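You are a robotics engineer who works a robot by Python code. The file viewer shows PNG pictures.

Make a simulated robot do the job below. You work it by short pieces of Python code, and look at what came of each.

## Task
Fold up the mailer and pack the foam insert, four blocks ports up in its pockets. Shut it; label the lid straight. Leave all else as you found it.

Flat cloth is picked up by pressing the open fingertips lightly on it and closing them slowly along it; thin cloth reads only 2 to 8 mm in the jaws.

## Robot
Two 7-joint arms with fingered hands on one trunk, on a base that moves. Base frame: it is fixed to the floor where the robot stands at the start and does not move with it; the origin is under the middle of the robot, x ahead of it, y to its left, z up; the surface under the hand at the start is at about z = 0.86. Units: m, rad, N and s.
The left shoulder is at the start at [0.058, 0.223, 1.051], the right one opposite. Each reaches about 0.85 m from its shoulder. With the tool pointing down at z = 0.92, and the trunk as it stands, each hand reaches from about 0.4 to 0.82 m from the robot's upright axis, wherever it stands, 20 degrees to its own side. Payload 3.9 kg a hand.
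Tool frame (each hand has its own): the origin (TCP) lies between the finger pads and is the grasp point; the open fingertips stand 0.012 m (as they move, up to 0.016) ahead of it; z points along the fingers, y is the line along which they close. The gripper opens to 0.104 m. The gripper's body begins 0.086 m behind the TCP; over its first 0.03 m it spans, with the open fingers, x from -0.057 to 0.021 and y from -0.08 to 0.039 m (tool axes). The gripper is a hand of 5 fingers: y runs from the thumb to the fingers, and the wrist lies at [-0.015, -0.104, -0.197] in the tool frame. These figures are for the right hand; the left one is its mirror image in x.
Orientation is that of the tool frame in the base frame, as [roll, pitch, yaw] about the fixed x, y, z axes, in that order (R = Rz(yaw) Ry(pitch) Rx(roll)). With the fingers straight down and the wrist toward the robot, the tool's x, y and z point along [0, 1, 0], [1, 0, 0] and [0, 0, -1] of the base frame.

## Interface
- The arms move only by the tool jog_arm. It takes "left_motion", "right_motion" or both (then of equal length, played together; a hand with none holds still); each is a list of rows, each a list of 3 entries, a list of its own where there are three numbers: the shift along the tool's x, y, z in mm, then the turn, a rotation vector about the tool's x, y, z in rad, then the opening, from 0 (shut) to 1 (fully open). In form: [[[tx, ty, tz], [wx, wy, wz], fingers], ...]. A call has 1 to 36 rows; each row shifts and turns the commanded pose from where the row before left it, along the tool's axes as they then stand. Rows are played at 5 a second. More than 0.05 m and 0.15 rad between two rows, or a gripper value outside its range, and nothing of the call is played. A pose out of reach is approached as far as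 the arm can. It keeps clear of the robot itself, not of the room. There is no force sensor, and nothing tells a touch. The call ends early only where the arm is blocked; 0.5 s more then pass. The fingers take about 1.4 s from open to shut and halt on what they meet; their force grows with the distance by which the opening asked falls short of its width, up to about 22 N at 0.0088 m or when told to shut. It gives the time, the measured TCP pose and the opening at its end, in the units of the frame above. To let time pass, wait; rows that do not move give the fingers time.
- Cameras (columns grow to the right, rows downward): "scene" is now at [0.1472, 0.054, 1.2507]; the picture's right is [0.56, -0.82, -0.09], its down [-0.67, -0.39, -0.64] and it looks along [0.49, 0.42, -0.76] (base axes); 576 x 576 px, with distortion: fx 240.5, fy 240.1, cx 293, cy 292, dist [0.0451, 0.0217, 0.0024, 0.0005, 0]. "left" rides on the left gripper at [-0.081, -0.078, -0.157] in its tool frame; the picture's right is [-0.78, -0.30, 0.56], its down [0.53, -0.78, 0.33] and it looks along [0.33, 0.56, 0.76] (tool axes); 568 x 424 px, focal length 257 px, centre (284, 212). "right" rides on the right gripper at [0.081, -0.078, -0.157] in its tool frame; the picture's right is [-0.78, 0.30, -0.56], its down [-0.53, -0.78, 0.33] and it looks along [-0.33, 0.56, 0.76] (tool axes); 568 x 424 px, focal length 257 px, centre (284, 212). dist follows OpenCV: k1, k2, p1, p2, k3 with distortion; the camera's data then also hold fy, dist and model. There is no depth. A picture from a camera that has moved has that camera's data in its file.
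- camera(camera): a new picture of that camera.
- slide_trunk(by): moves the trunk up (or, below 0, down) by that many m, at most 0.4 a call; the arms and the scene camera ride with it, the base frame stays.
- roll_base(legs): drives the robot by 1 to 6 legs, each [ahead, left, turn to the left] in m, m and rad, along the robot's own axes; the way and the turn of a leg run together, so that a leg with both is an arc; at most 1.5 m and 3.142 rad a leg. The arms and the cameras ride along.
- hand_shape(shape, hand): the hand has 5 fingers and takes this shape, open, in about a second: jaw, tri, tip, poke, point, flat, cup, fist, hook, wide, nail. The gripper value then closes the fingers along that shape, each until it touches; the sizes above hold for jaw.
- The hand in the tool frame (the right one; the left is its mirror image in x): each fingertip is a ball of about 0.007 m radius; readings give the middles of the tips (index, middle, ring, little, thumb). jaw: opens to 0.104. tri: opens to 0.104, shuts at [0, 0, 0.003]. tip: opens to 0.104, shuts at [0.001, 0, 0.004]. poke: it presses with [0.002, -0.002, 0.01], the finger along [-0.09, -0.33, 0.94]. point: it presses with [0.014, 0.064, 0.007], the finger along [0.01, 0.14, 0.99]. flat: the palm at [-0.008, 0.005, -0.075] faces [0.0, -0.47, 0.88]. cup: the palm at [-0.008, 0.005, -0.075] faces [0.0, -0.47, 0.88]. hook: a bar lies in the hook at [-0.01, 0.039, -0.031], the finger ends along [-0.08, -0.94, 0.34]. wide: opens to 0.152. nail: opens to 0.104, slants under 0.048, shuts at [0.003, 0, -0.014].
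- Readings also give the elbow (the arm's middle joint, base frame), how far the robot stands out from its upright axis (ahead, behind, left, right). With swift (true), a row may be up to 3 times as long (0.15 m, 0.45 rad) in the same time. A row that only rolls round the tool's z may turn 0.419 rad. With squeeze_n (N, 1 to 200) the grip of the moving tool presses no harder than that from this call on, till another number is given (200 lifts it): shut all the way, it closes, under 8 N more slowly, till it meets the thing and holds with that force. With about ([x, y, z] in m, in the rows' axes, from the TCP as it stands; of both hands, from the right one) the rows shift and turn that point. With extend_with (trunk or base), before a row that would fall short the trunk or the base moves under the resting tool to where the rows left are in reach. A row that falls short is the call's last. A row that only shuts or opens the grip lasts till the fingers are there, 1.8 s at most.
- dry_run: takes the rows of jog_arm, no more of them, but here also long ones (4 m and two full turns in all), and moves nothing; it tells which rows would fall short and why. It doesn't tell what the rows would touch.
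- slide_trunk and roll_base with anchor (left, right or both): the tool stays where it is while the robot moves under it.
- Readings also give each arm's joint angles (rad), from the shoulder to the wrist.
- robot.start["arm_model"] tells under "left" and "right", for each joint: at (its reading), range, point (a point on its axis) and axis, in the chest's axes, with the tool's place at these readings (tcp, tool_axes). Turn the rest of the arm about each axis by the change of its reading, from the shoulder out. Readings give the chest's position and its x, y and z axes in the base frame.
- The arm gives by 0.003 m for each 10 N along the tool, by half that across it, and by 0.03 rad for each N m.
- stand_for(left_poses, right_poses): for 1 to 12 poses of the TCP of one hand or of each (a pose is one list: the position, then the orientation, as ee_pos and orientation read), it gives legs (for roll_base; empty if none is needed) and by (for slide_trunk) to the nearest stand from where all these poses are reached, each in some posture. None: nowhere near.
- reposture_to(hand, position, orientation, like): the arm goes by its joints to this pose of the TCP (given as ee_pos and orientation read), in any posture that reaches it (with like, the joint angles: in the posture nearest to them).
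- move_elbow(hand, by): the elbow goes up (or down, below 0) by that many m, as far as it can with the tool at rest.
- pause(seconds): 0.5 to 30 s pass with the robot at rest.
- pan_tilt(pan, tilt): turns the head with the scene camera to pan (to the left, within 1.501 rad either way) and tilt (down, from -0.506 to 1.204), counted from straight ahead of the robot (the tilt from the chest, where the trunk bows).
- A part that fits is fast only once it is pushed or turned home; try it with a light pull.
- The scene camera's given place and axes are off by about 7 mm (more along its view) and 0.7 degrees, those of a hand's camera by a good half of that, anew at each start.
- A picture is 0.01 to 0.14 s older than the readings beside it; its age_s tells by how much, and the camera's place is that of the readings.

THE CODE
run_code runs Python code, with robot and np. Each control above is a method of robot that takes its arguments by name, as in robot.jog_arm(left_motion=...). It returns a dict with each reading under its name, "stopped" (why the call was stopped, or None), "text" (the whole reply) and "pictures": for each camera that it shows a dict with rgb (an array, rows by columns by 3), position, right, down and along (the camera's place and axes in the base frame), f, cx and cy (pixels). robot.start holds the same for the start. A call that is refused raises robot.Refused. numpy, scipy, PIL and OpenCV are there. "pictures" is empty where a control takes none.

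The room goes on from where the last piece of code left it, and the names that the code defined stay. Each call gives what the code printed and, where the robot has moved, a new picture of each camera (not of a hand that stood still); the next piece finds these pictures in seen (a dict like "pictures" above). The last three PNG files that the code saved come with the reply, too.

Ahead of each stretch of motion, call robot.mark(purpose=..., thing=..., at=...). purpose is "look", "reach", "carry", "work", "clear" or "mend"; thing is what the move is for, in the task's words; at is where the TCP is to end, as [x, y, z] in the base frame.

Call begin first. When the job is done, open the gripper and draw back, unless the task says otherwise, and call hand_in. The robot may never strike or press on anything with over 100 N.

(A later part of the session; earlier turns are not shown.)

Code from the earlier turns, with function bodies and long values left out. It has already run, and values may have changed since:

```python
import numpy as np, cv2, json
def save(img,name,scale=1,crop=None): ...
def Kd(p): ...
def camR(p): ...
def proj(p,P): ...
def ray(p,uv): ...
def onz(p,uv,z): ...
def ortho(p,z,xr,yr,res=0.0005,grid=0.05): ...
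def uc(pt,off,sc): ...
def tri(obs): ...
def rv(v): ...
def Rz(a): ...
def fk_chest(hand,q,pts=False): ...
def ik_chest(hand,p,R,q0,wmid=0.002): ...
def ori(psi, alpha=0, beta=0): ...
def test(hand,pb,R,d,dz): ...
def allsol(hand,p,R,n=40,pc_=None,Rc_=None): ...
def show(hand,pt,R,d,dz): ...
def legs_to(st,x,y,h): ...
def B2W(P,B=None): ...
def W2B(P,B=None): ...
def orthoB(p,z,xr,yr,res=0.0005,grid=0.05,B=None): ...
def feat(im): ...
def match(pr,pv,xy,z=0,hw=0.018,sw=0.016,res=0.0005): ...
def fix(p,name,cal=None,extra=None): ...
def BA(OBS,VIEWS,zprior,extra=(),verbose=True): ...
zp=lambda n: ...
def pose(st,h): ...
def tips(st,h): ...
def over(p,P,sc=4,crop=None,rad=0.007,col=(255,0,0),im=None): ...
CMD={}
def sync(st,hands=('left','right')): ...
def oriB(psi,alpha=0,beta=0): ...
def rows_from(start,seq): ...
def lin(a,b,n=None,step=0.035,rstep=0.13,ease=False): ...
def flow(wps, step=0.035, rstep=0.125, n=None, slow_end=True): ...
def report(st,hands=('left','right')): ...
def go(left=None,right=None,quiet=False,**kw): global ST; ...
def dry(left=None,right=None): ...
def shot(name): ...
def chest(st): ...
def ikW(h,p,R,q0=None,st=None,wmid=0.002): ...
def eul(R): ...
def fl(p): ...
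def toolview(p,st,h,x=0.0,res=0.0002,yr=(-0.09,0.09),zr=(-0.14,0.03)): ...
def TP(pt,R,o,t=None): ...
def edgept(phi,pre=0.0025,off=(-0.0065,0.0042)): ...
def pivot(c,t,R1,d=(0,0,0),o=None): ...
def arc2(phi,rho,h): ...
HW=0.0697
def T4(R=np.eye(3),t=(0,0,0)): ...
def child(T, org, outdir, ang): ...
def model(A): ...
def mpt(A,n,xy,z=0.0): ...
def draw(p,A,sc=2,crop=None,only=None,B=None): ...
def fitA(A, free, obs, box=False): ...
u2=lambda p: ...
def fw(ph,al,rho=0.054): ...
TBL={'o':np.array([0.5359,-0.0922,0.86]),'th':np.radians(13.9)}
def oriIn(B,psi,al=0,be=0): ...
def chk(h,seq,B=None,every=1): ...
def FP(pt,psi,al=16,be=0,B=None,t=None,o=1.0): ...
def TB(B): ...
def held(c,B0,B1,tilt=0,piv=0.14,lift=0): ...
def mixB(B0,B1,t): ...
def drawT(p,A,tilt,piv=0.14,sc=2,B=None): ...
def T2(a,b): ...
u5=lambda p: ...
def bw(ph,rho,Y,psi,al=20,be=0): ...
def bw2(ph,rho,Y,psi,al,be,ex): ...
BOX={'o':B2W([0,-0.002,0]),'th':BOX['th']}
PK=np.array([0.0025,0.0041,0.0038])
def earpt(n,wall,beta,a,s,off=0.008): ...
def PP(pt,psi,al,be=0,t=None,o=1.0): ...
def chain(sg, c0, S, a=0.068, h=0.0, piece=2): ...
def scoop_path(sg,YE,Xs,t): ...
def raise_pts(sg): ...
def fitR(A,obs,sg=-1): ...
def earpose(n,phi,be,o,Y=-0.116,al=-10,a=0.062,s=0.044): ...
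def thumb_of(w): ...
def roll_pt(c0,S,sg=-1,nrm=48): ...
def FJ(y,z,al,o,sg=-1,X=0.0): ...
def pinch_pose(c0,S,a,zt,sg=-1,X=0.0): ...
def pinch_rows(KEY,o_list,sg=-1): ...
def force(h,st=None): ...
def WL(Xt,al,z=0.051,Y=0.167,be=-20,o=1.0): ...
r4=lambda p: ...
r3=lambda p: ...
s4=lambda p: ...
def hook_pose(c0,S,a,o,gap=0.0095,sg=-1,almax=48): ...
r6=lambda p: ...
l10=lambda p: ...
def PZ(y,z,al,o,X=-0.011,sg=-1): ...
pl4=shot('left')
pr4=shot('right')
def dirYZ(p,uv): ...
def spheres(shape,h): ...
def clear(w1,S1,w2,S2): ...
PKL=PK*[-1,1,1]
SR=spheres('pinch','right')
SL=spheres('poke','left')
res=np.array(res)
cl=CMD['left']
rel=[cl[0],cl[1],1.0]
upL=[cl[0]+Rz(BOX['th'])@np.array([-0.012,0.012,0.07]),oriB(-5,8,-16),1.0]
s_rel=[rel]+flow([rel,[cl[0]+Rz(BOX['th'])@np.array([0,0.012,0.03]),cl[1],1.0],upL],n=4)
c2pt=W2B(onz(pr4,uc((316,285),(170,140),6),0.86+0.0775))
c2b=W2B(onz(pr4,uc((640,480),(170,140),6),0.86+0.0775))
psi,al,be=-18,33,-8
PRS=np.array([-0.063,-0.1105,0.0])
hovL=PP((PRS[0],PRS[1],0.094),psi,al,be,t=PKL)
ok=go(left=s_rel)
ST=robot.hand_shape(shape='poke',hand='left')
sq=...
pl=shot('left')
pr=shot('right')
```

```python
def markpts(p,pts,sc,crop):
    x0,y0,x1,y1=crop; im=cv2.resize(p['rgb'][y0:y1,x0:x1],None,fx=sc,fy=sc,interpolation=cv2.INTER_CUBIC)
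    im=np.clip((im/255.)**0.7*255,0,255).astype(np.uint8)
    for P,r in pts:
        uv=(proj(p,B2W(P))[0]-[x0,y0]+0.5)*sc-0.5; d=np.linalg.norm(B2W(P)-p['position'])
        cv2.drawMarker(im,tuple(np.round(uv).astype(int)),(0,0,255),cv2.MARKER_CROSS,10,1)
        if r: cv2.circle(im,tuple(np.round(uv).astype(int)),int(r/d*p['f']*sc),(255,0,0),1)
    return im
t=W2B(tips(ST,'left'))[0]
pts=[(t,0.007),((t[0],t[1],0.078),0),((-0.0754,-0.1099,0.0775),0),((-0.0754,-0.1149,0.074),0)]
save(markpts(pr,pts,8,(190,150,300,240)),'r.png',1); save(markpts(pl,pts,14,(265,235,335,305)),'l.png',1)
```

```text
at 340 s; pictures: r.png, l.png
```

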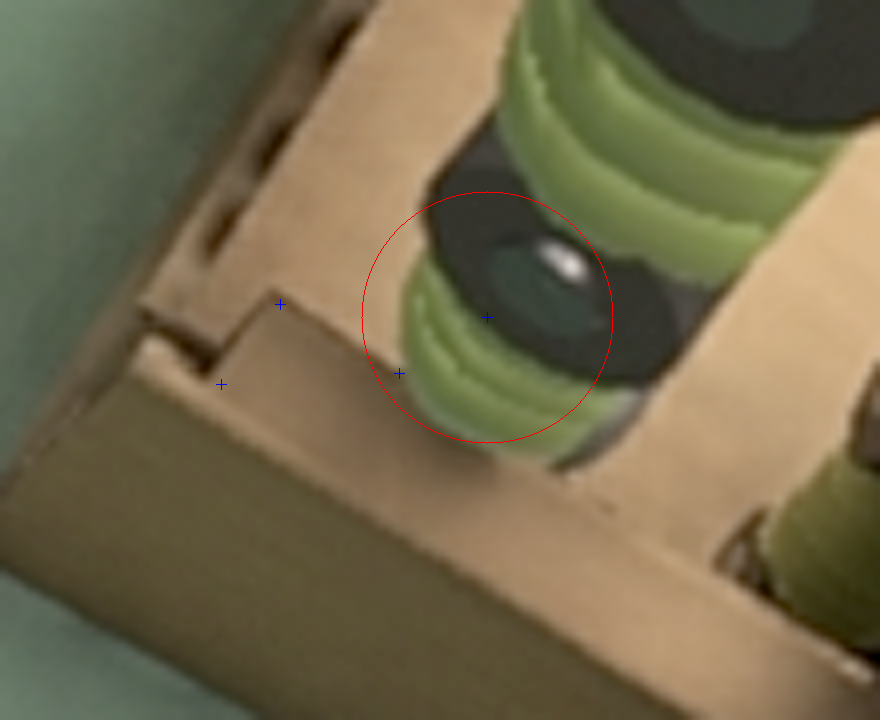

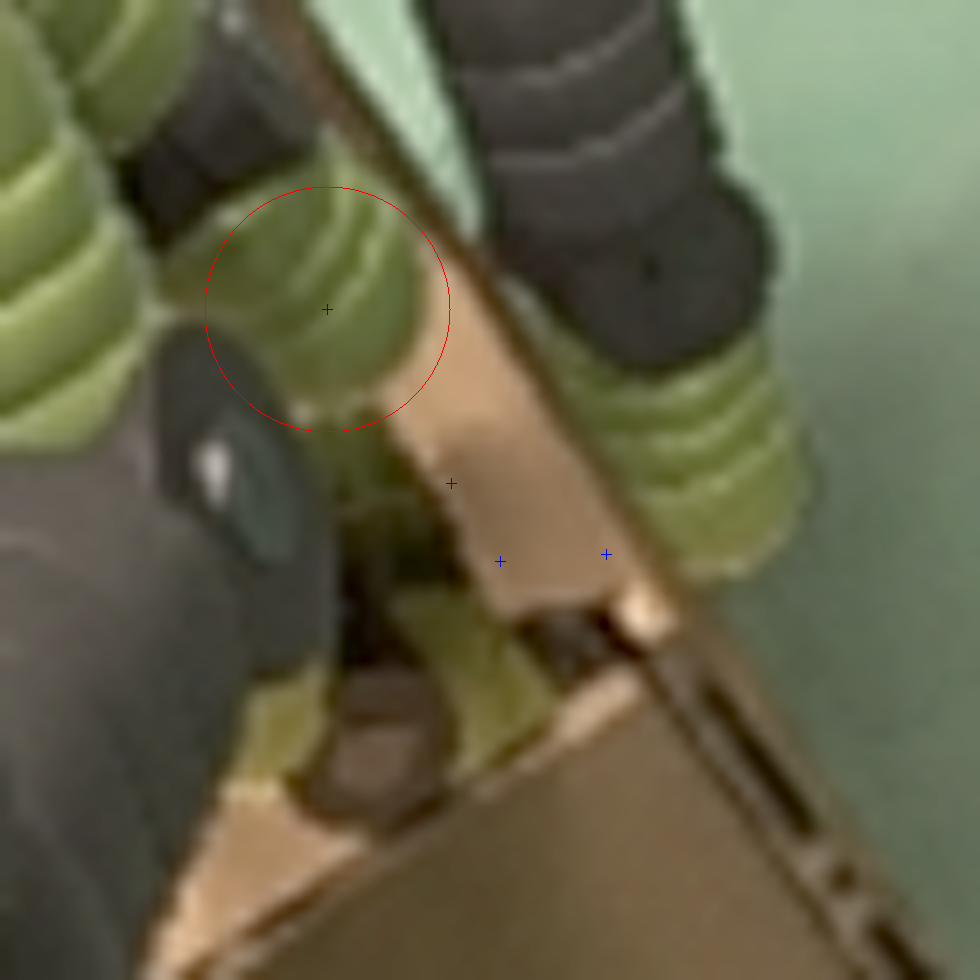

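```python
def loaded(w,F):
    z=w[1][:,2]; C=(0.15*np.eye(3)+0.15*np.outer(z,z))/1000
    return [w[0]+C@(Rz(BOX['th'])@np.array(F,float)),w[1],w[2]]
PKL2=np.array([-0.0018,0.0002,0.0027])
con=PP((-0.0645,-0.1102,0.085),psi,al,be,t=PKL2); flat=PP((-0.0645,-0.1102,0.082),psi,al,be,t=PKL2)
robot.mark(purpose='work',thing='tabs of the right inner wall',at=list(map(float,flat[0])))
go(right=[PZ(-0.111,0.021,-12,0.0)],squeeze_n=16)
ls=[con,loaded(con,(0,0,-12)),loaded(con,(0,0,-24)),loaded(flat,(0,0,-30)),loaded(flat,(0,0,-40)),loaded(flat,(0,0,-48))]
rs=[PZ(-0.111,z,-12,0.0) for z in(0.020,0.018,0.016,0.0145,0.013,0.012)]
go(left=ls,right=rs)
print(force('left'),force('right'),W2B(tips(ST,'left'))[0],W2B(tips(ST,'right')))
pl5=shot('left'); pr5=shot('right'); ps=shot('scene')
save(markpts(pr5,pts[2:],8,(180,150,300,250)),'r.png',1); save(markpts(pl5,pts[2:],14,(265,225,335,295)),'l.png',1)
```

```text
right tcpB [-0.0113 -0.1112  0.0246] err mm [-0.3 -0.2  3.6] rot [ 0.007 -0.007  0.006] open 0.0121 idx [-0.0178 -0.102   0.0192] thb [-0.011  -0.1215  0.0245] q [ 1.91  0.44 -2.2   1.46 -0.77  0.88  1.97]
left tcpB [-0.0651 -0.1078  0.0812] err mm [-2.6  1.6  9.5] rot [-0.012 -0.009  0.003] open 0.0 idx [-0.0631 -0.1105  0.0793] thb [-0.0896 -0.1011  0.1143] q [ 1.2   0.11 -1.61  2.02 -0.1  -1.76  1.68]
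right tcpB [-0.0109 -0.1084  0.0194] err mm [0.1 2.6 7.4] rot [ 0.006 -0.012  0.003] open 0.0112 idx [-0.0164 -0.1002  0.0155] thb [-0.0088 -0.1192  0.0191] q [ 1.89  0.43 -2.21  1.45 -0.78  0.87  1.96]
[-1.6  1.4 37.1] [ 0.9 12.1 24. ] [-0.0631 -0.1105  0.0793] [[-0.0164 -0.1002  0.0155]
 [ 0.0001 -0.0994  0.0173]
 [ 0.016  -0.0984  0.0185]
 [ 0.0314 -0.0939  0.0303]
 [-0.0088 -0.1192  0.0191]]
at 343 s; pictures: scene, right, left, r.png, l.png
```

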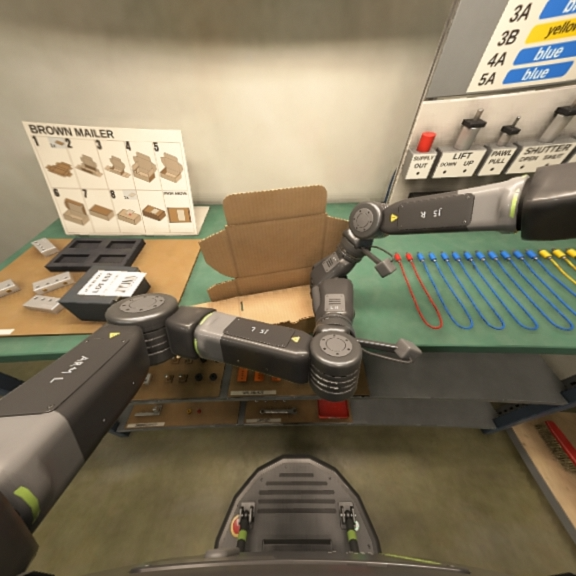

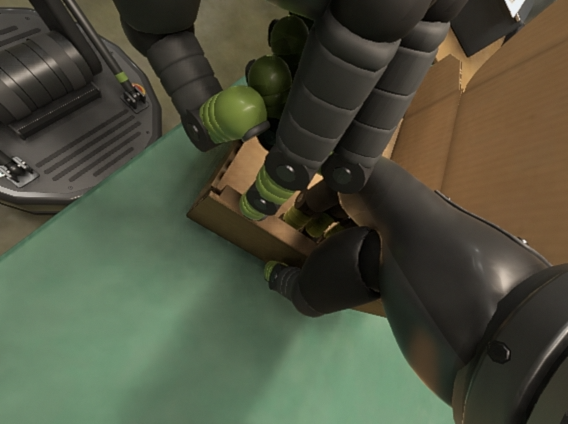

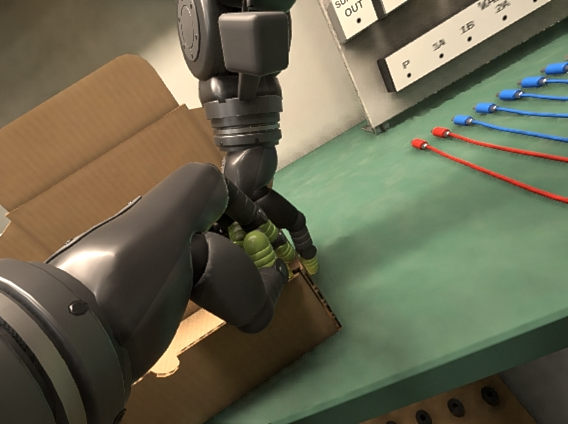

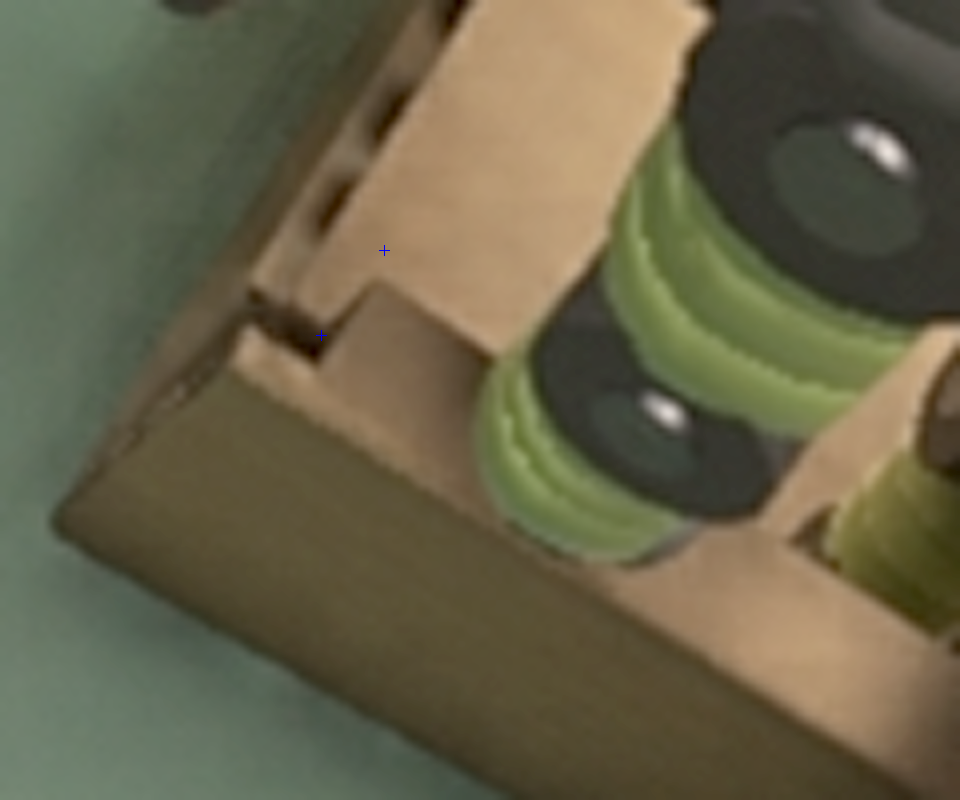

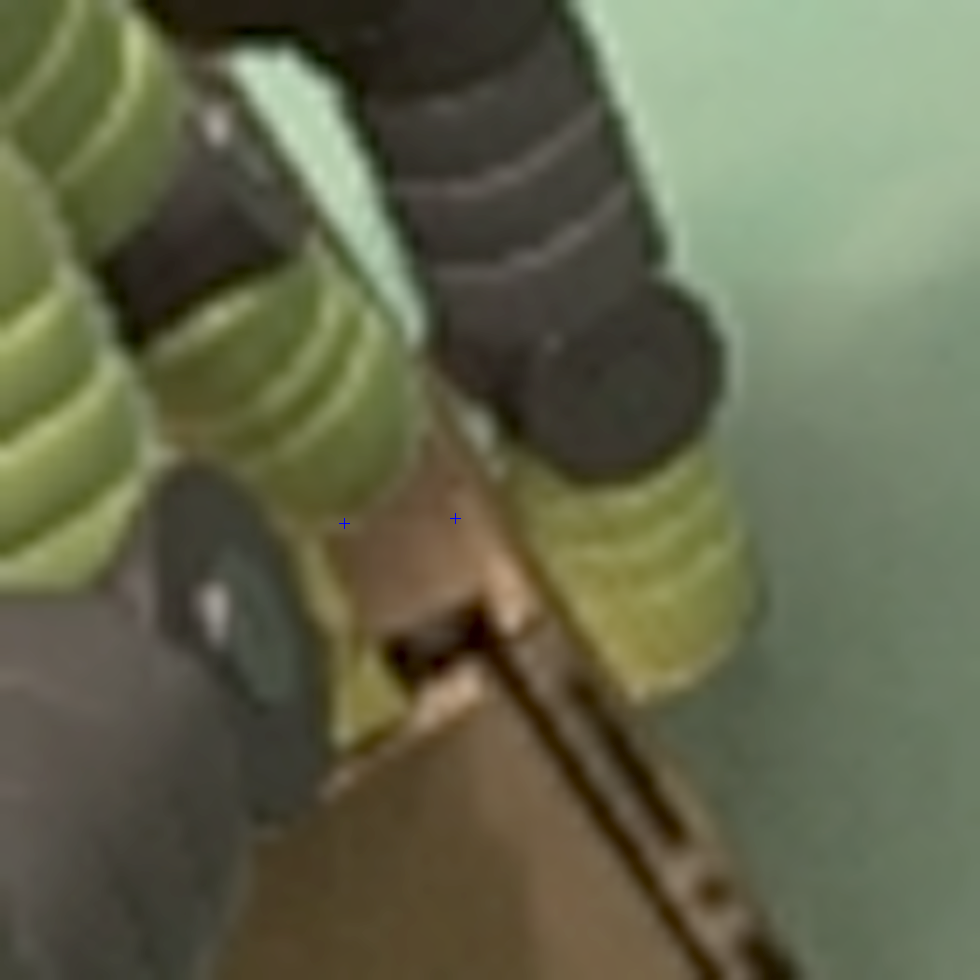

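```python
flat=PP((-0.0640,-0.1100,0.079),psi,al,be,t=PKL2)
go(left=[loaded(flat,(0,0,-46)),loaded(flat,(0,0,-54)),loaded(flat,(0,0,-60)),loaded(flat,(0,0,-60))])
print(force('left'),force('right'),W2B(tips(ST,'left'))[0],W2B(tips(ST,'right'))[[0,4]])
pl6=shot('left'); pr6=shot('right'); ps=shot('scene')
save(markpts(pr6,pts[2:],8,(180,150,300,250)),'r.png',1); save(markpts(pl6,pts[2:],14,(265,225,335,295)),'l.png',1)
```

```text
left tcpB [-0.0632 -0.1095  0.0809] err mm [-1.9  0.1 15.2] rot [-0.017 -0.017  0.004] open 0.0 idx [-0.0622 -0.1133  0.0784] thb [-0.088  -0.1026  0.1138] q [ 1.19  0.11 -1.61  2.01 -0.11 -1.75  1.68]
[  9.5 -12.1  64.9] [ 3.4  6.8 22.8] [-0.0622 -0.1133  0.0784] [[-0.016  -0.1011  0.015 ]
 [-0.0108 -0.1196  0.0194]]
at 344 s; pictures: scene, r.png, l.png
```

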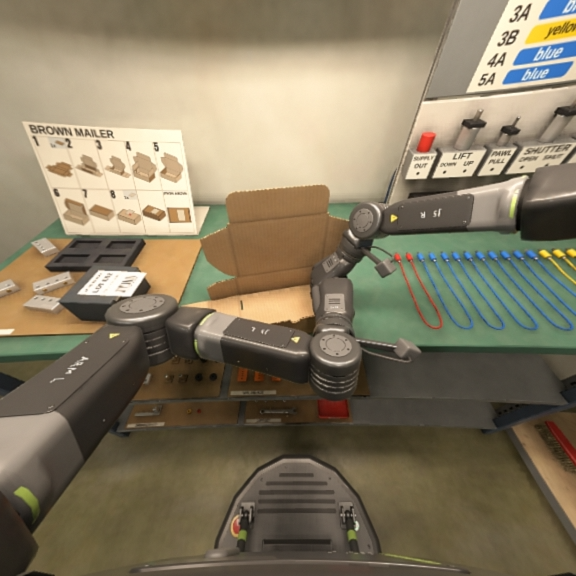

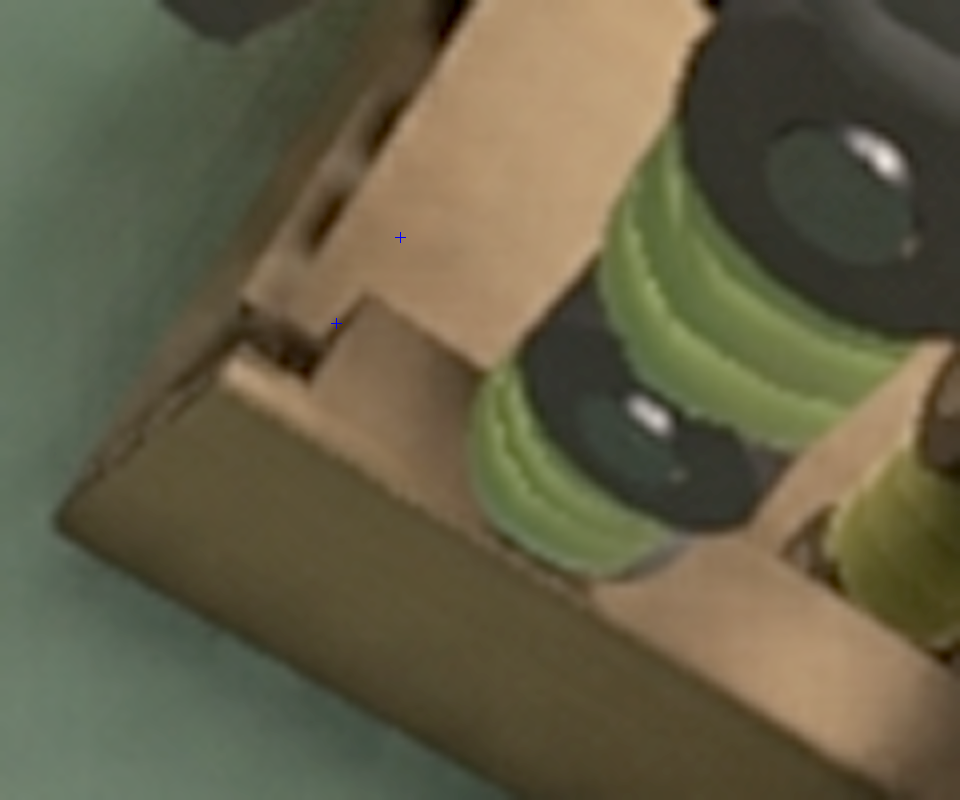

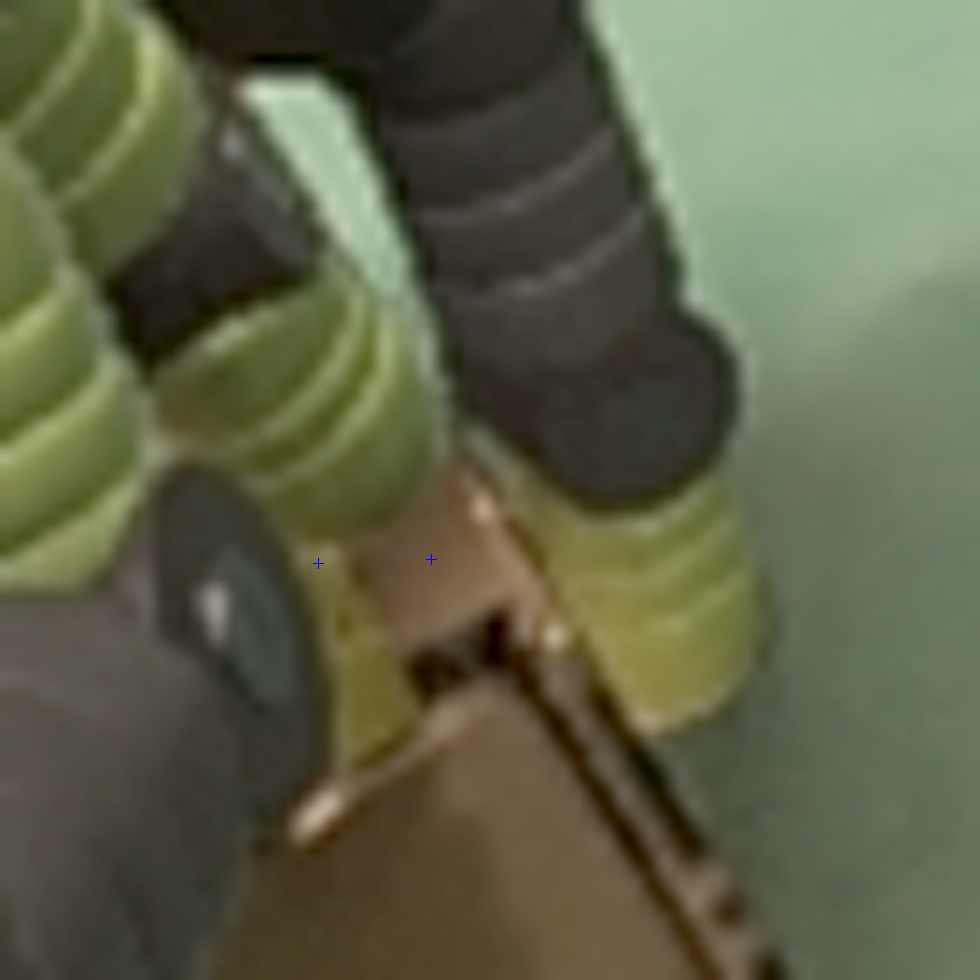

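```python
upl=PP((-0.066,-0.100,0.105),psi,al,be,t=PKL2)
robot.mark(purpose='clear',thing='right inner wall of the mailer',at=list(map(float,upl[0])))
ls=[loaded(flat,(0,0,-35)),loaded(flat,(0,0,-10)),PP((-0.064,-0.110,0.088),psi,al,be,t=PKL2),upl]
rs=[PZ(-0.110,z,-12,0.0) for z in(0.014,0.017,0.019,0.020)]
go(left=ls,right=rs)
go(right=[PZ(-0.110,0.020,-12,0.0)[:2]+[0.2]],squeeze_n=200)
ST=robot.pause(seconds=1.0)
print(W2B(tips(ST,'right')))
pl7=shot('left'); pr7=shot('right'); ps=shot('scene')
save(markpts(pr7,pts[2:],5,(170,130,350,300)),'r.png',1); save(markpts(pl7,pts[2:],8,(250,220,370,360)),'l.png',1)
```

```text
left tcpB [-0.0657 -0.0969  0.1075] err mm [1.2 0.6 0.6] rot [-0.001  0.003  0.002] open 0.0 idx [-0.0681 -0.0995  0.1048] thb [-0.0903 -0.0899  0.1394] q [ 1.24  0.13 -1.55  2.1  -0.03 -1.82  1.63]
right tcpB [-0.0105 -0.1106  0.021 ] err mm [ 0.5 -0.6  1. ] rot [ 0.005 -0.004  0.009] open 0.0107 idx [-0.0168 -0.1016  0.0161] thb [-0.0108 -0.1206  0.0215] q [ 1.9   0.43 -2.21  1.45 -0.78  0.88  1.96]
right tcpB [-0.0102 -0.1093  0.0181] err mm [ 0.8  0.7 -1.9] rot [ 0.004 -0.002  0.004] open 0.0221 idx [-0.0167 -0.0929  0.0119] thb [-0.0101 -0.1252  0.019 ] q [ 1.9   0.43 -2.21  1.45 -0.78  0.88  1.97]
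[[-0.0162 -0.0934  0.0111]
 [ 0.0017 -0.0947  0.0121]
 [ 0.0171 -0.0934  0.0135]
 [ 0.0314 -0.0871  0.0271]
 [-0.0101 -0.1252  0.019 ]]
at 349 s; pictures: scene, right, left, r.png, l.png
```

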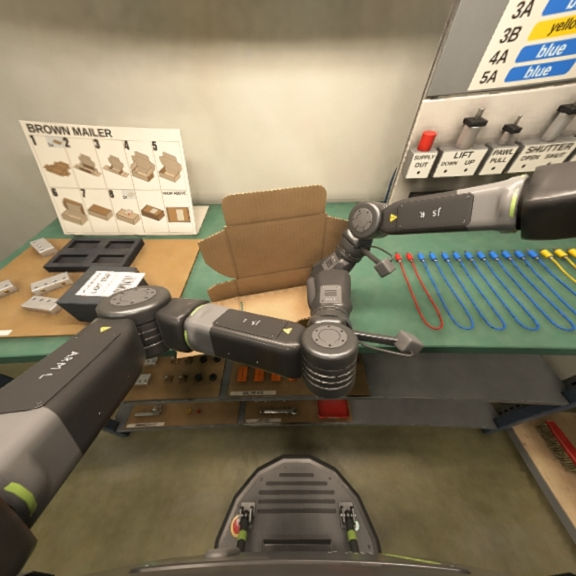

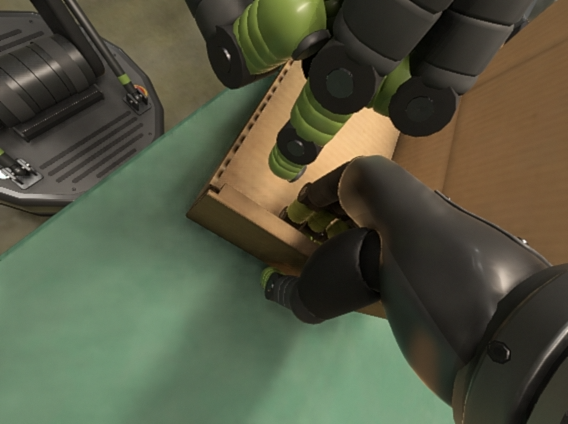

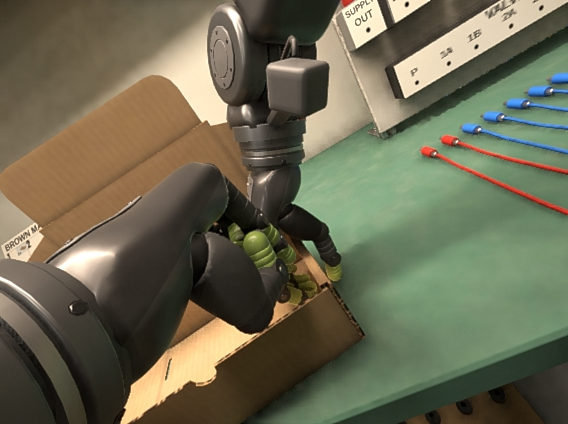

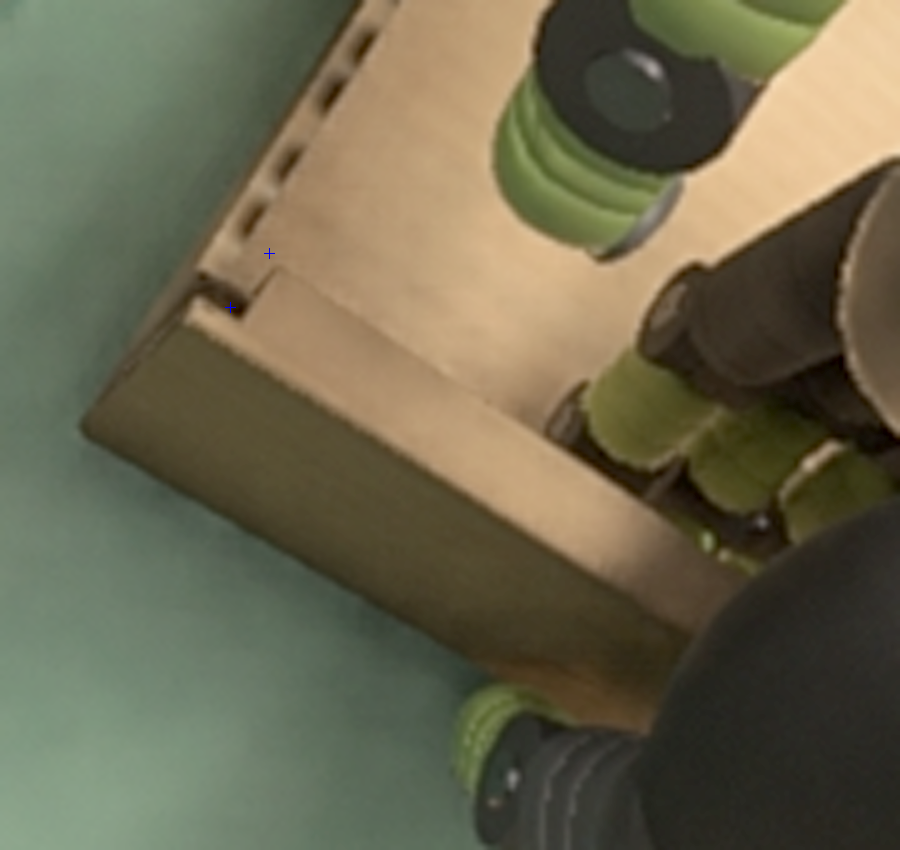

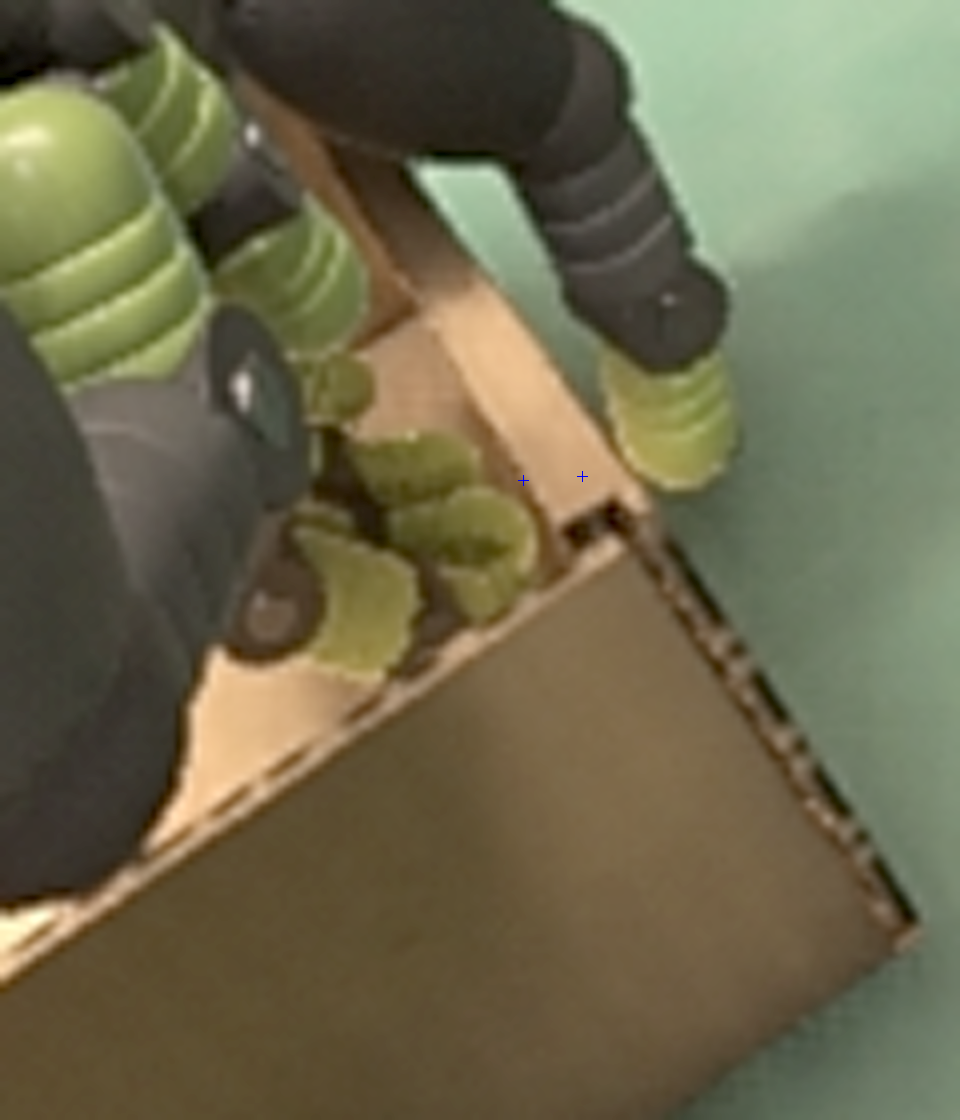

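```python
ANG={'F':88,'B':91,'R':90,'R1':90,'R2':90,'eFR':90,'eBR':90,'eFL':15,'eBL':10}
obs=[(pl4,'base',(0.0565,0.1126),u2((658,415))),(pl4,'base',(0.0255,0.1126),u2((687,464))),(pl4,'base',(-0.0255,0.1126),u2((749,564))),(pl4,'base',(-0.0565,0.1126),u2((795,641))),(pl4,'F',(HW,-0.115),u2((872,699))),
 (pr7,'R',(0,-0.078),uc((84,427),(170,130),5)),(pr7,'R',(0.0705,-0.078),uc((195,308),(170,130),5)),(pl7,'R',(0,-0.078),uc((912,930),(250,220),8)),(pl7,'F',(HW,0.115),uc((622,542),(250,220),8))]
A,B1=fitA(ANG,['F','R'],obs,box=True); BOX.update(B1)
print(W2B(BOX['o'],TBL),np.degrees(BOX['th']-TBL['th']))
BT={'o':B2W((-0.063,-0.01,0),TBL),'th':TBL['th']+np.radians(26)}
def inB(B,f):
    old=dict(BOX); BOX.update(B)
    try: return f()
    finally: BOX.update(old)
THL=np.array([0,-0.024,0.003])
tests=inB(BT,lambda:[PP((0.09,0.17,0.05),-72,30,t=PKL),PP((0.03,0.07,0.05),-45,25,t=PKL),PP((-0.09,0.17,0.05),-74,25,t=PKL),PP((-0.03,0.07,0.05),-88,20,t=PKL),TP((-0.011,0.266,-0.005),oriB(-90,40),0.3,THL),TP((-0.011,0.09,0.09),oriB(-90,5),0.3,THL),FJ(0.135,0.104,48,0.5,1),PZ(0.112,0.02,-12,0,sg=1)])
chk('left',tests)
chk('right',inB(BT,lambda:[PZ(-0.04,0.0065,-0.8,0.75,-0.018),PP((-0.064,0.111,0.083),18,33,8)]))
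```

```text
fit {'F': np.float64(87.2), 'R': np.float64(90.2), 'dx': np.float64(-4.1), 'dy': np.float64(3.8), 'dth': np.float64(1.8)} res [-2.  -0.5 -1.2 -0.1 -1.4 -0.  -1.2 -0.8  2.4 -0.2 -3.   0.1 -1.2 -0.7 -1.6 -1.8 -2.9 -1.9]
[-0.07    0.0146  0.    ] 13.044297529650809
0 [ 0.72  1.2  -0.92  1.99  1.46 -0.34 -0.27] e0.0000 el [-0.42  0.52  0.2 ] wr [-0.18  0.33  0.17]
1 [ 0.77  0.71 -1.03  2.24  0.15 -1.21  0.98] e0.0000 el [-0.33  0.42  0.11] wr [-0.23  0.14  0.19]
2 [ 0.03  0.99 -0.33  2.51  0.85 -0.76  0.13] e0.0115 el [-0.5   0.49  0.11] wr [-0.31  0.26  0.18]
3 [ 0.85  0.84 -0.96  2.12  1.14 -0.8  -0.  ] e0.0000 el [-0.34  0.45  0.14] wr [-0.19  0.2   0.2 ]
4 [-0.23  0.81  0.13  2.01  2.02 -0.93 -1.26] e0.0001 el [-0.56  0.46  0.08] wr [-0.26  0.4   0.1 ]
5 [ 1.31  0.75 -1.22  1.99  1.36 -1.04  0.08] e0.0000 el [-0.27  0.43  0.22] wr [-0.14  0.16  0.28]
6 [ 0.04  0.71 -0.06  2.1   1.86 -0.82 -1.  ] e0.0000 el [-0.5   0.43  0.05] wr [-0.22  0.33  0.14]
7 [ 1.33  0.73 -1.41  1.94  1.32 -1.18  0.08] e0.0000 el [-0.27  0.42  0.23] wr [-0.14  0.15  0.23]
0 [ 1.45  0.44 -1.57  1.28 -1.09  1.25  1.82] e0.0000 el [-0.22 -0.35  0.24] wr [-0.   -0.14  0.21]
1 [ 0.9   0.59 -1.28  2.35  0.13 -0.99  1.07] e0.0000 el [-0.3  -0.39  0.11] wr [-0.29 -0.1   0.19]
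at 349 s; pictures: none, as the robot has not moved
```

```python
def panel_clear(w,S,A,names,B=None):
    P=W2B(S[:,:3]@w[1].T+w[0],B); M=model(A); out={}
    for n in names:
        T,poly=M[n]; L=(P-T[:3,3])@T[:3,:3]; pl_=(np.array(poly)*1000).astype(np.float32)
        d2=np.array([max(0,-cv2.pointPolygonTest(pl_,(float(x*1000),float(y*1000)),True))/1000 for x,y,_ in L])
        out[n]=round(float((np.hypot(d2,L[:,2])-S[:,3]-0.0012).min()),4)
    return out
OH=0.75
hold=PZ(-0.040,0.0072,-0.8,OH,-0.018)
cr=CMD['right']
wpR=[cr,[cr[0]+[0,0,0.03],oriB(90,-8),0.2],PZ(-0.108,0.094,-3,0.2,-0.013),PZ(-0.08,0.104,-0.8,OH,-0.016),PZ(-0.042,0.09,-0.8,OH,-0.018),PZ(-0.040,0.04,-0.8,OH,-0.018),PZ(-0.040,0.018,-0.8,OH,-0.018)]
sR=flow(wpR,step=0.03)
# the opening changes in one step, while over the wall
k=[i for i,w in enumerate(sR) if W2B(w[0])[2]>0.085][0]
for i,w in enumerate(sR): w[2]=0.2 if i<k else OH
sR+= [PZ(-0.040,0.012,-0.8,OH,-0.018),hold]
hovL=inB(BT,lambda:PP((0.03,0.235,0.12),-62,28,-10,t=PKL))
wpL=[CMD['left'],PP((-0.085,-0.02,0.125),-25,30,-8,t=PKL),PP((-0.075,0.10,0.135),-35,28,-8,t=PKL),hovL]
sL=flow(wpL,step=0.04)
sR=[cr,cr]+sR
n=max(len(sL),len(sR)); sL2=sL+[sL[-1]]*(n-len(sL))
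print(len(sL),len(sR),min(clear(a,SL,b,SR) for a,b in zip(sL2,sR)),[np.round(W2B(w[0])[1:],3) for w in sR])
print(min(min(panel_clear(w,SL,ANG,['LID','DL','F','eFL','eBL']).values()) for w in sL), panel_clear(hovL,SL,ANG,['LID','DL','eBL'],BT), W2B(hovL[0],TBL))
dry(left=sL2,right=sR)
```

```text
10 13 0.03316703144391267 [array([-0.114,  0.02 ]), array([-0.114,  0.02 ]), array([-0.114,  0.039]), array([-0.113,  0.068]), array([-0.108,  0.094]), array([-0.083,  0.104]), array([-0.053,  0.098]), array([-0.041,  0.083]), array([-0.04 ,  0.053]), array([-0.04,  0.03]), array([-0.04 ,  0.018]), array([-0.04 ,  0.012]), array([-0.04 ,  0.007])]
0.0324 {'LID': 0.1222, 'DL': 0.0666, 'eBL': 0.0798} [-0.1418  0.2197  0.121 ]
left hand would fall short: row 4, 5, 6, 7, 8, 9, 10 (row 4: joint 4 at its end (1 is at the shoulder); short by 0.023 m and 0.035 rad; another posture of the arm reaches the last pose; with extend_with the robot looks for a place from which the rows are in reach)
left fingertips at the last pose, as now bent (base frame): [[0.346, 0.084, 0.979], [0.327, 0.111, 1.019], [0.327, 0.13, 1.021], [0.329, 0.144, 1.024], [0.325, 0.096, 1.017]]
right fingertips at the last pose, as now bent (base frame): [[0.454, -0.127, 0.861], [0.47, -0.12, 0.862], [0.484, -0.113, 0.865], [0.495, -0.102, 0.878], [0.474, -0.153, 0.864]]
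at 349 s; pictures: scene
```

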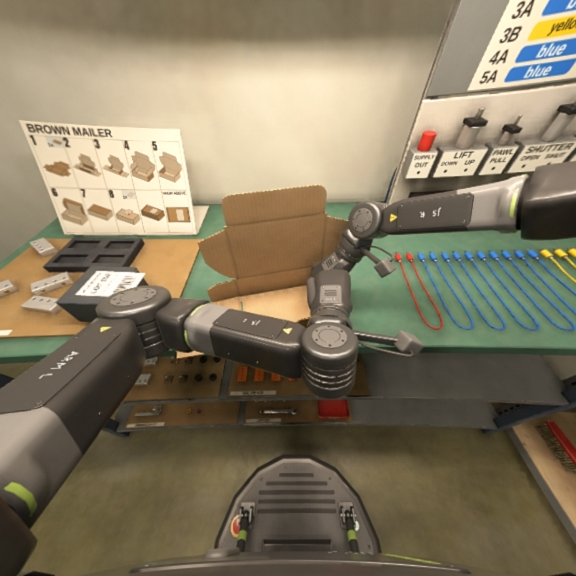

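```python
hovL=inB(BT,lambda:PP((0.06,0.235,0.105),-74,27,-5,t=PKL))
wpL=[CMD['left'],PP((-0.06,-0.01,0.125),-38,26,-8,t=PKL),PP((-0.035,0.11,0.13),-55,24,-8,t=PKL),hovL]
sL=flow(wpL,step=0.04)
n=max(len(sL),len(sR)); sL2=sL+[sL[-1]]*(n-len(sL))
c1=min(clear(a,SL,b,SR) for a,b in zip(sL2,sR)); c2=min(min(panel_clear(w,SL,ANG,['LID','DL','F','eFL','eBL']).values()) for w in sL)
print(c1,c2,panel_clear(hovL,SL,ANG,['LID','DL','eBL'],BT))
txt=robot.dry_run(left_motion=rows_from(CMD['left'],sL2),right_motion=rows_from(CMD['right'],sR))['text']; print(txt[:200])
if txt.startswith('every') and c1>0.015 and c2>0.012:
    robot.mark(purpose='reach',thing='base of the mailer',at=list(map(float,hold[0])))
    go(left=sL2,right=sR); print(force('right'),W2B(tips(ST,'right')))
    pl=shot('left'); pr=shot('right'); ps=shot('scene')
    save(draw(pl,ANG,2),'l.png',1); save(draw(ps,ANG,4,(140,160,400,370)),'s.png',1); save(pr['rgb'],'r.png',2)
```

```text
0.022439551701597466 0.0339 {'LID': 0.1145, 'DL': 0.0543, 'eBL': 0.0621}
every row is in reach
left fingertips at the last pose, as now bent (base frame): [[0.369, 0.104, 0.964], [0.356, 0.131, 1.006], [0.359, 0.149, 1.01], [0.363, 0.162, 1.014], [0.35, 0.117, 1.002]]
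righ
left tcpB [0.0049 0.2232 0.1056] err mm [-1.8  0.2 -0.7] rot [-0.006 -0.001  0.005] open 0.0 idx [0.0038 0.2212 0.1029] thb [-0.0083  0.2403  0.1399] q [ 1.37  1.49 -1.53  2.11  2.09 -0.36 -0.62]
right tcpB [-0.0175 -0.0373  0.0157] err mm [0.5 2.7 8.5] rot [ 0.023 -0.009  0.001] open 0.0784 idx [-0.022   0.0093  0.012 ] thb [-0.0168 -0.0855  0.0121] q [ 1.79  0.41 -2.1   1.47 -0.67  0.78  1.89]
[ 3.9 18.3 28.4] [[-0.022   0.0093  0.012 ]
 [-0.0059  0.0077  0.013 ]
 [ 0.0105  0.0086  0.0151]
 [ 0.0255  0.0101  0.0308]
 [-0.0168 -0.0855  0.0121]]
at 352 s; pictures: scene, right, left, l.png, s.png, r.png
```

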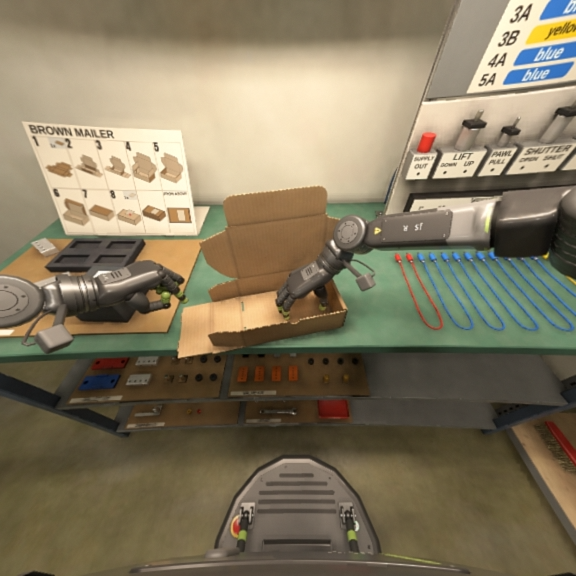

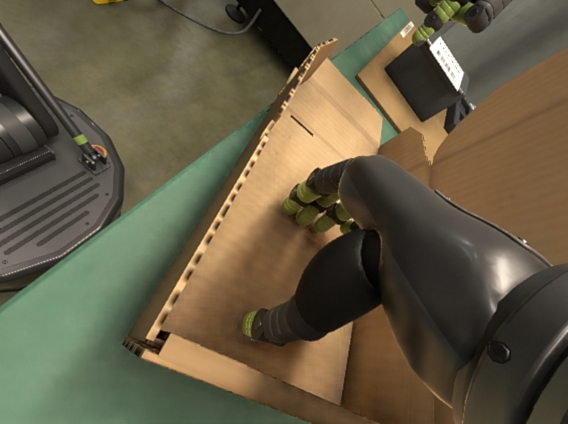

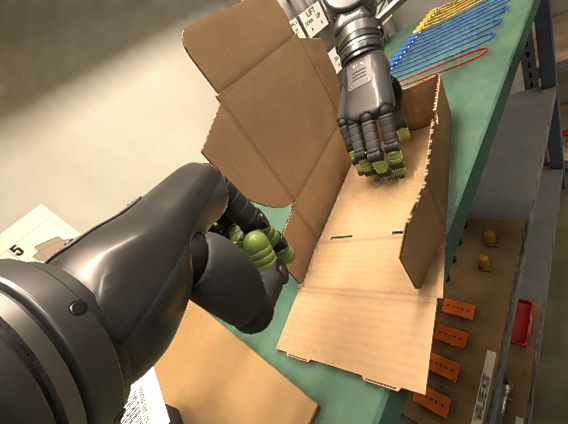

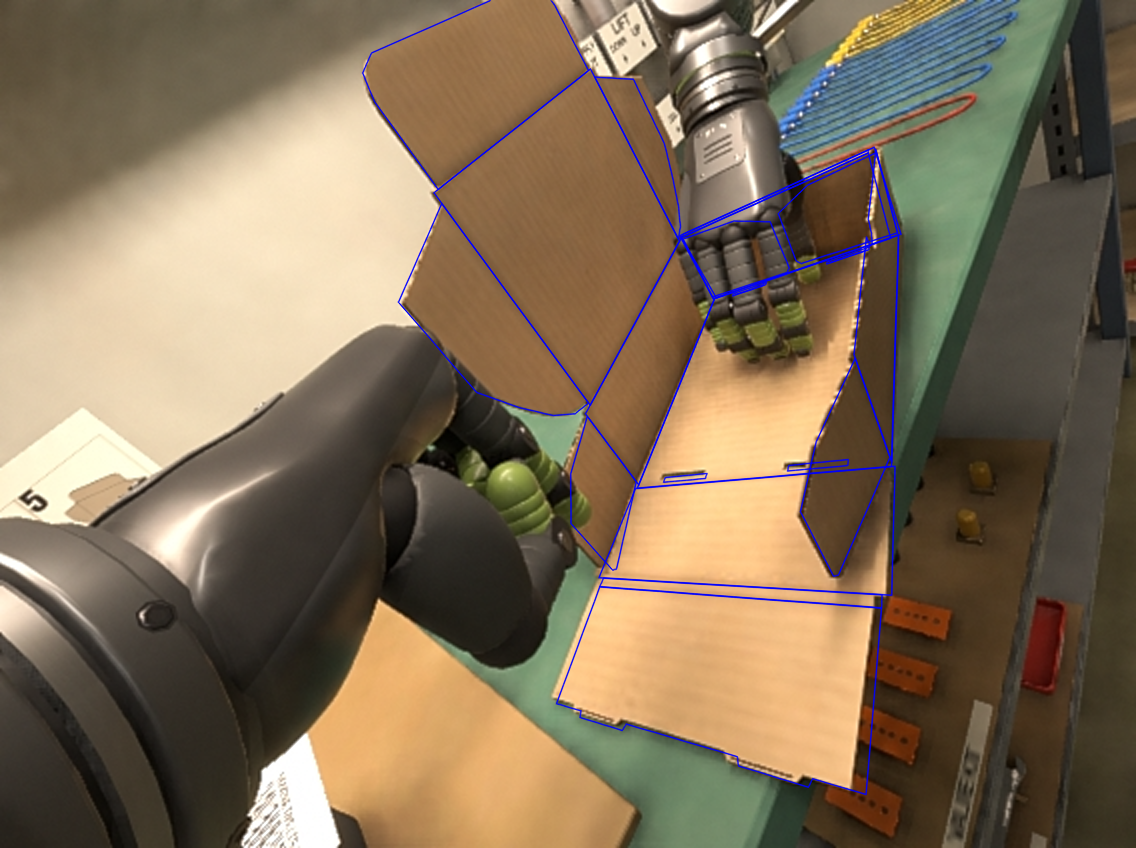

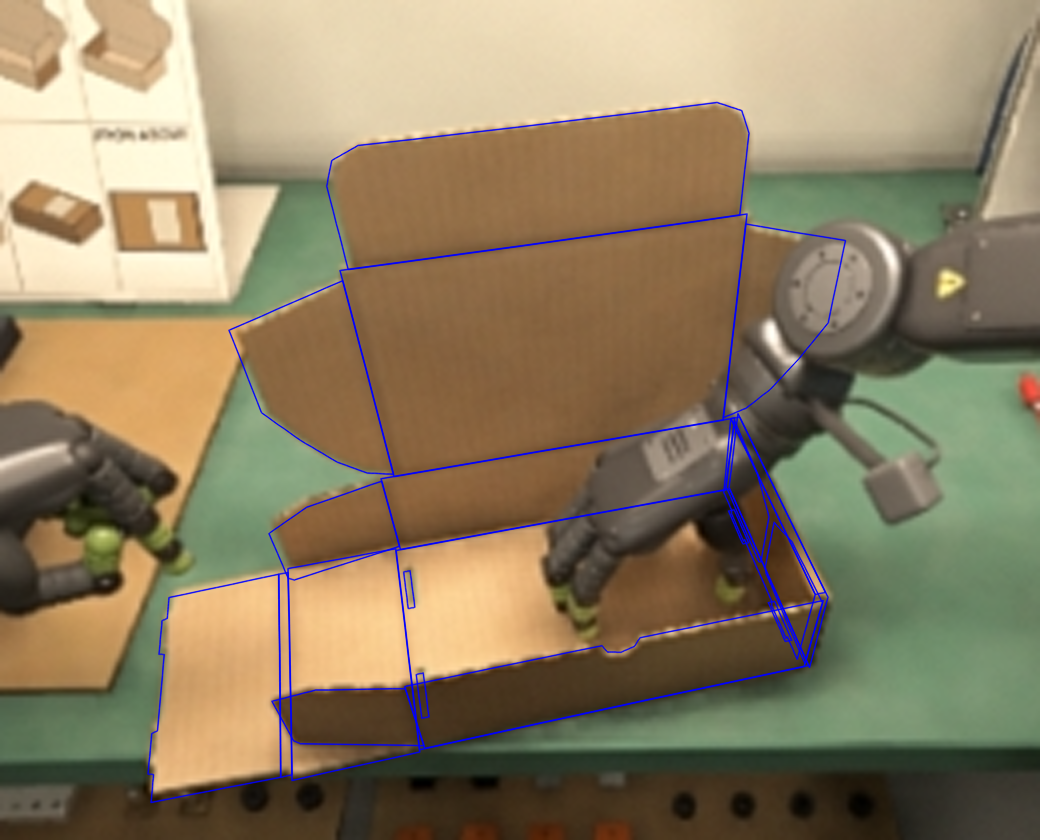

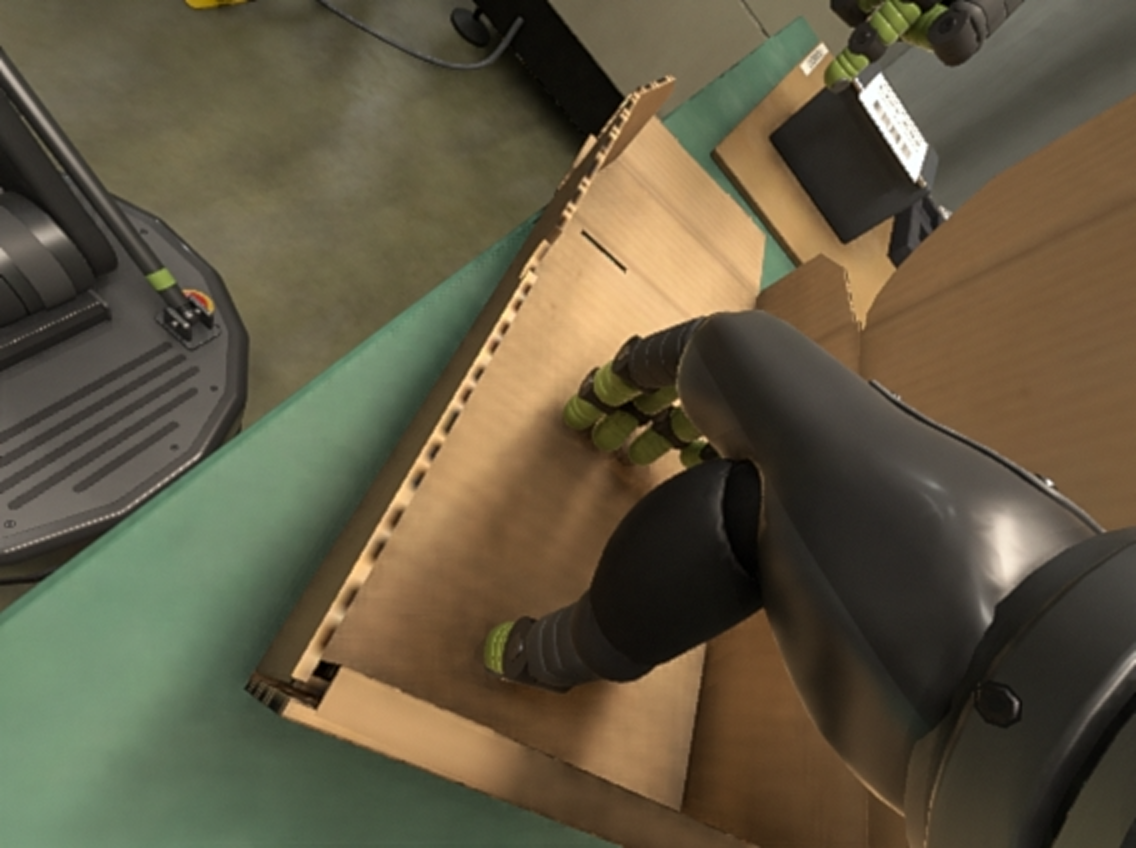

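```python
BT={'o':B2W((-0.072,-0.06,0),TBL),'th':TBL['th']+np.radians(22.5)}
h0=PZ(-0.038,0.0095,0.3,OH,-0.018); B0=dict(BOX)
ts=[0.08,0.25,0.45,0.65,0.83,0.95,1.0]
sR=[h0]+[held(h0,B0,mixB(B0,BT,t)) for t in ts]
hovL=inB(BT,lambda:PP((0.098,0.215,0.075),-76,30,0,t=PKL2))
sL=[CMD['left']]*2+lin(CMD['left'],hovL,n=6,ease=True)
print([min(panel_clear(w,SL,ANG,['LID','DL','eBL'],mixB(B0,BT,t)).values()) for w,t in zip(sL,[0]+ts)])
txt=robot.dry_run(left_motion=rows_from(CMD['left'],sL),right_motion=rows_from(CMD['right'],sR))['text']; print(txt[:200])
if txt.startswith('every'):
    robot.mark(purpose='carry',thing='mailer',at=list(map(float,sR[-1][0])))
    go(left=sL,right=sR); BOX.update(BT); print(force('right'),W2B(tips(ST,'right')))
    pl=shot('left'); pr=shot('right'); ps=shot('scene')
    save(draw(pl,ANG,2),'l.png',1); save(draw(ps,ANG,4,(170,160,430,370)),'s.png',1); save(draw(pr,ANG,2),'r.png',1)
```

```text
[0.0653, 0.0661, 0.0524, 0.043, 0.037, 0.0375, 0.0397, 0.0387]
every row is in reach
left fingertips at the last pose, as now bent (base frame): [[0.432, 0.064, 0.935], [0.417, 0.09, 0.976], [0.421, 0.107, 0.981], [0.426, 0.12, 0.986], [0.41, 0.076, 0.972]]
right
left tcpB [0.0428 0.1587 0.0774] err mm [-0.8  0.6  0.2] rot [-0.001  0.001  0.001] open 0.0 idx [0.0418 0.1569 0.0746] thb [0.0279 0.1773 0.1102] q [ 1.33  1.25 -1.55  1.97  2.09 -0.27 -0.76]
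right tcpB [-0.0292 -0.1111  0.0152] err mm [1.1 1.6 5.7] rot [0.002 0.    0.002] open 0.0768 idx [-0.042  -0.0696  0.0118] thb [-0.0209 -0.1556  0.0114] q [ 1.75  0.54 -2.06  1.4  -0.66  1.02  1.63]
[ 9.2  9.1 19. ] [[-0.0224  0.0064  0.0118]
 [-0.0053  0.0112  0.0133]
 [ 0.0113  0.0093  0.0143]
 [ 0.0265  0.0108  0.0299]
 [-0.0158 -0.0819  0.0114]]
at 355 s; pictures: scene, right, left, l.png, s.png, r.png
```

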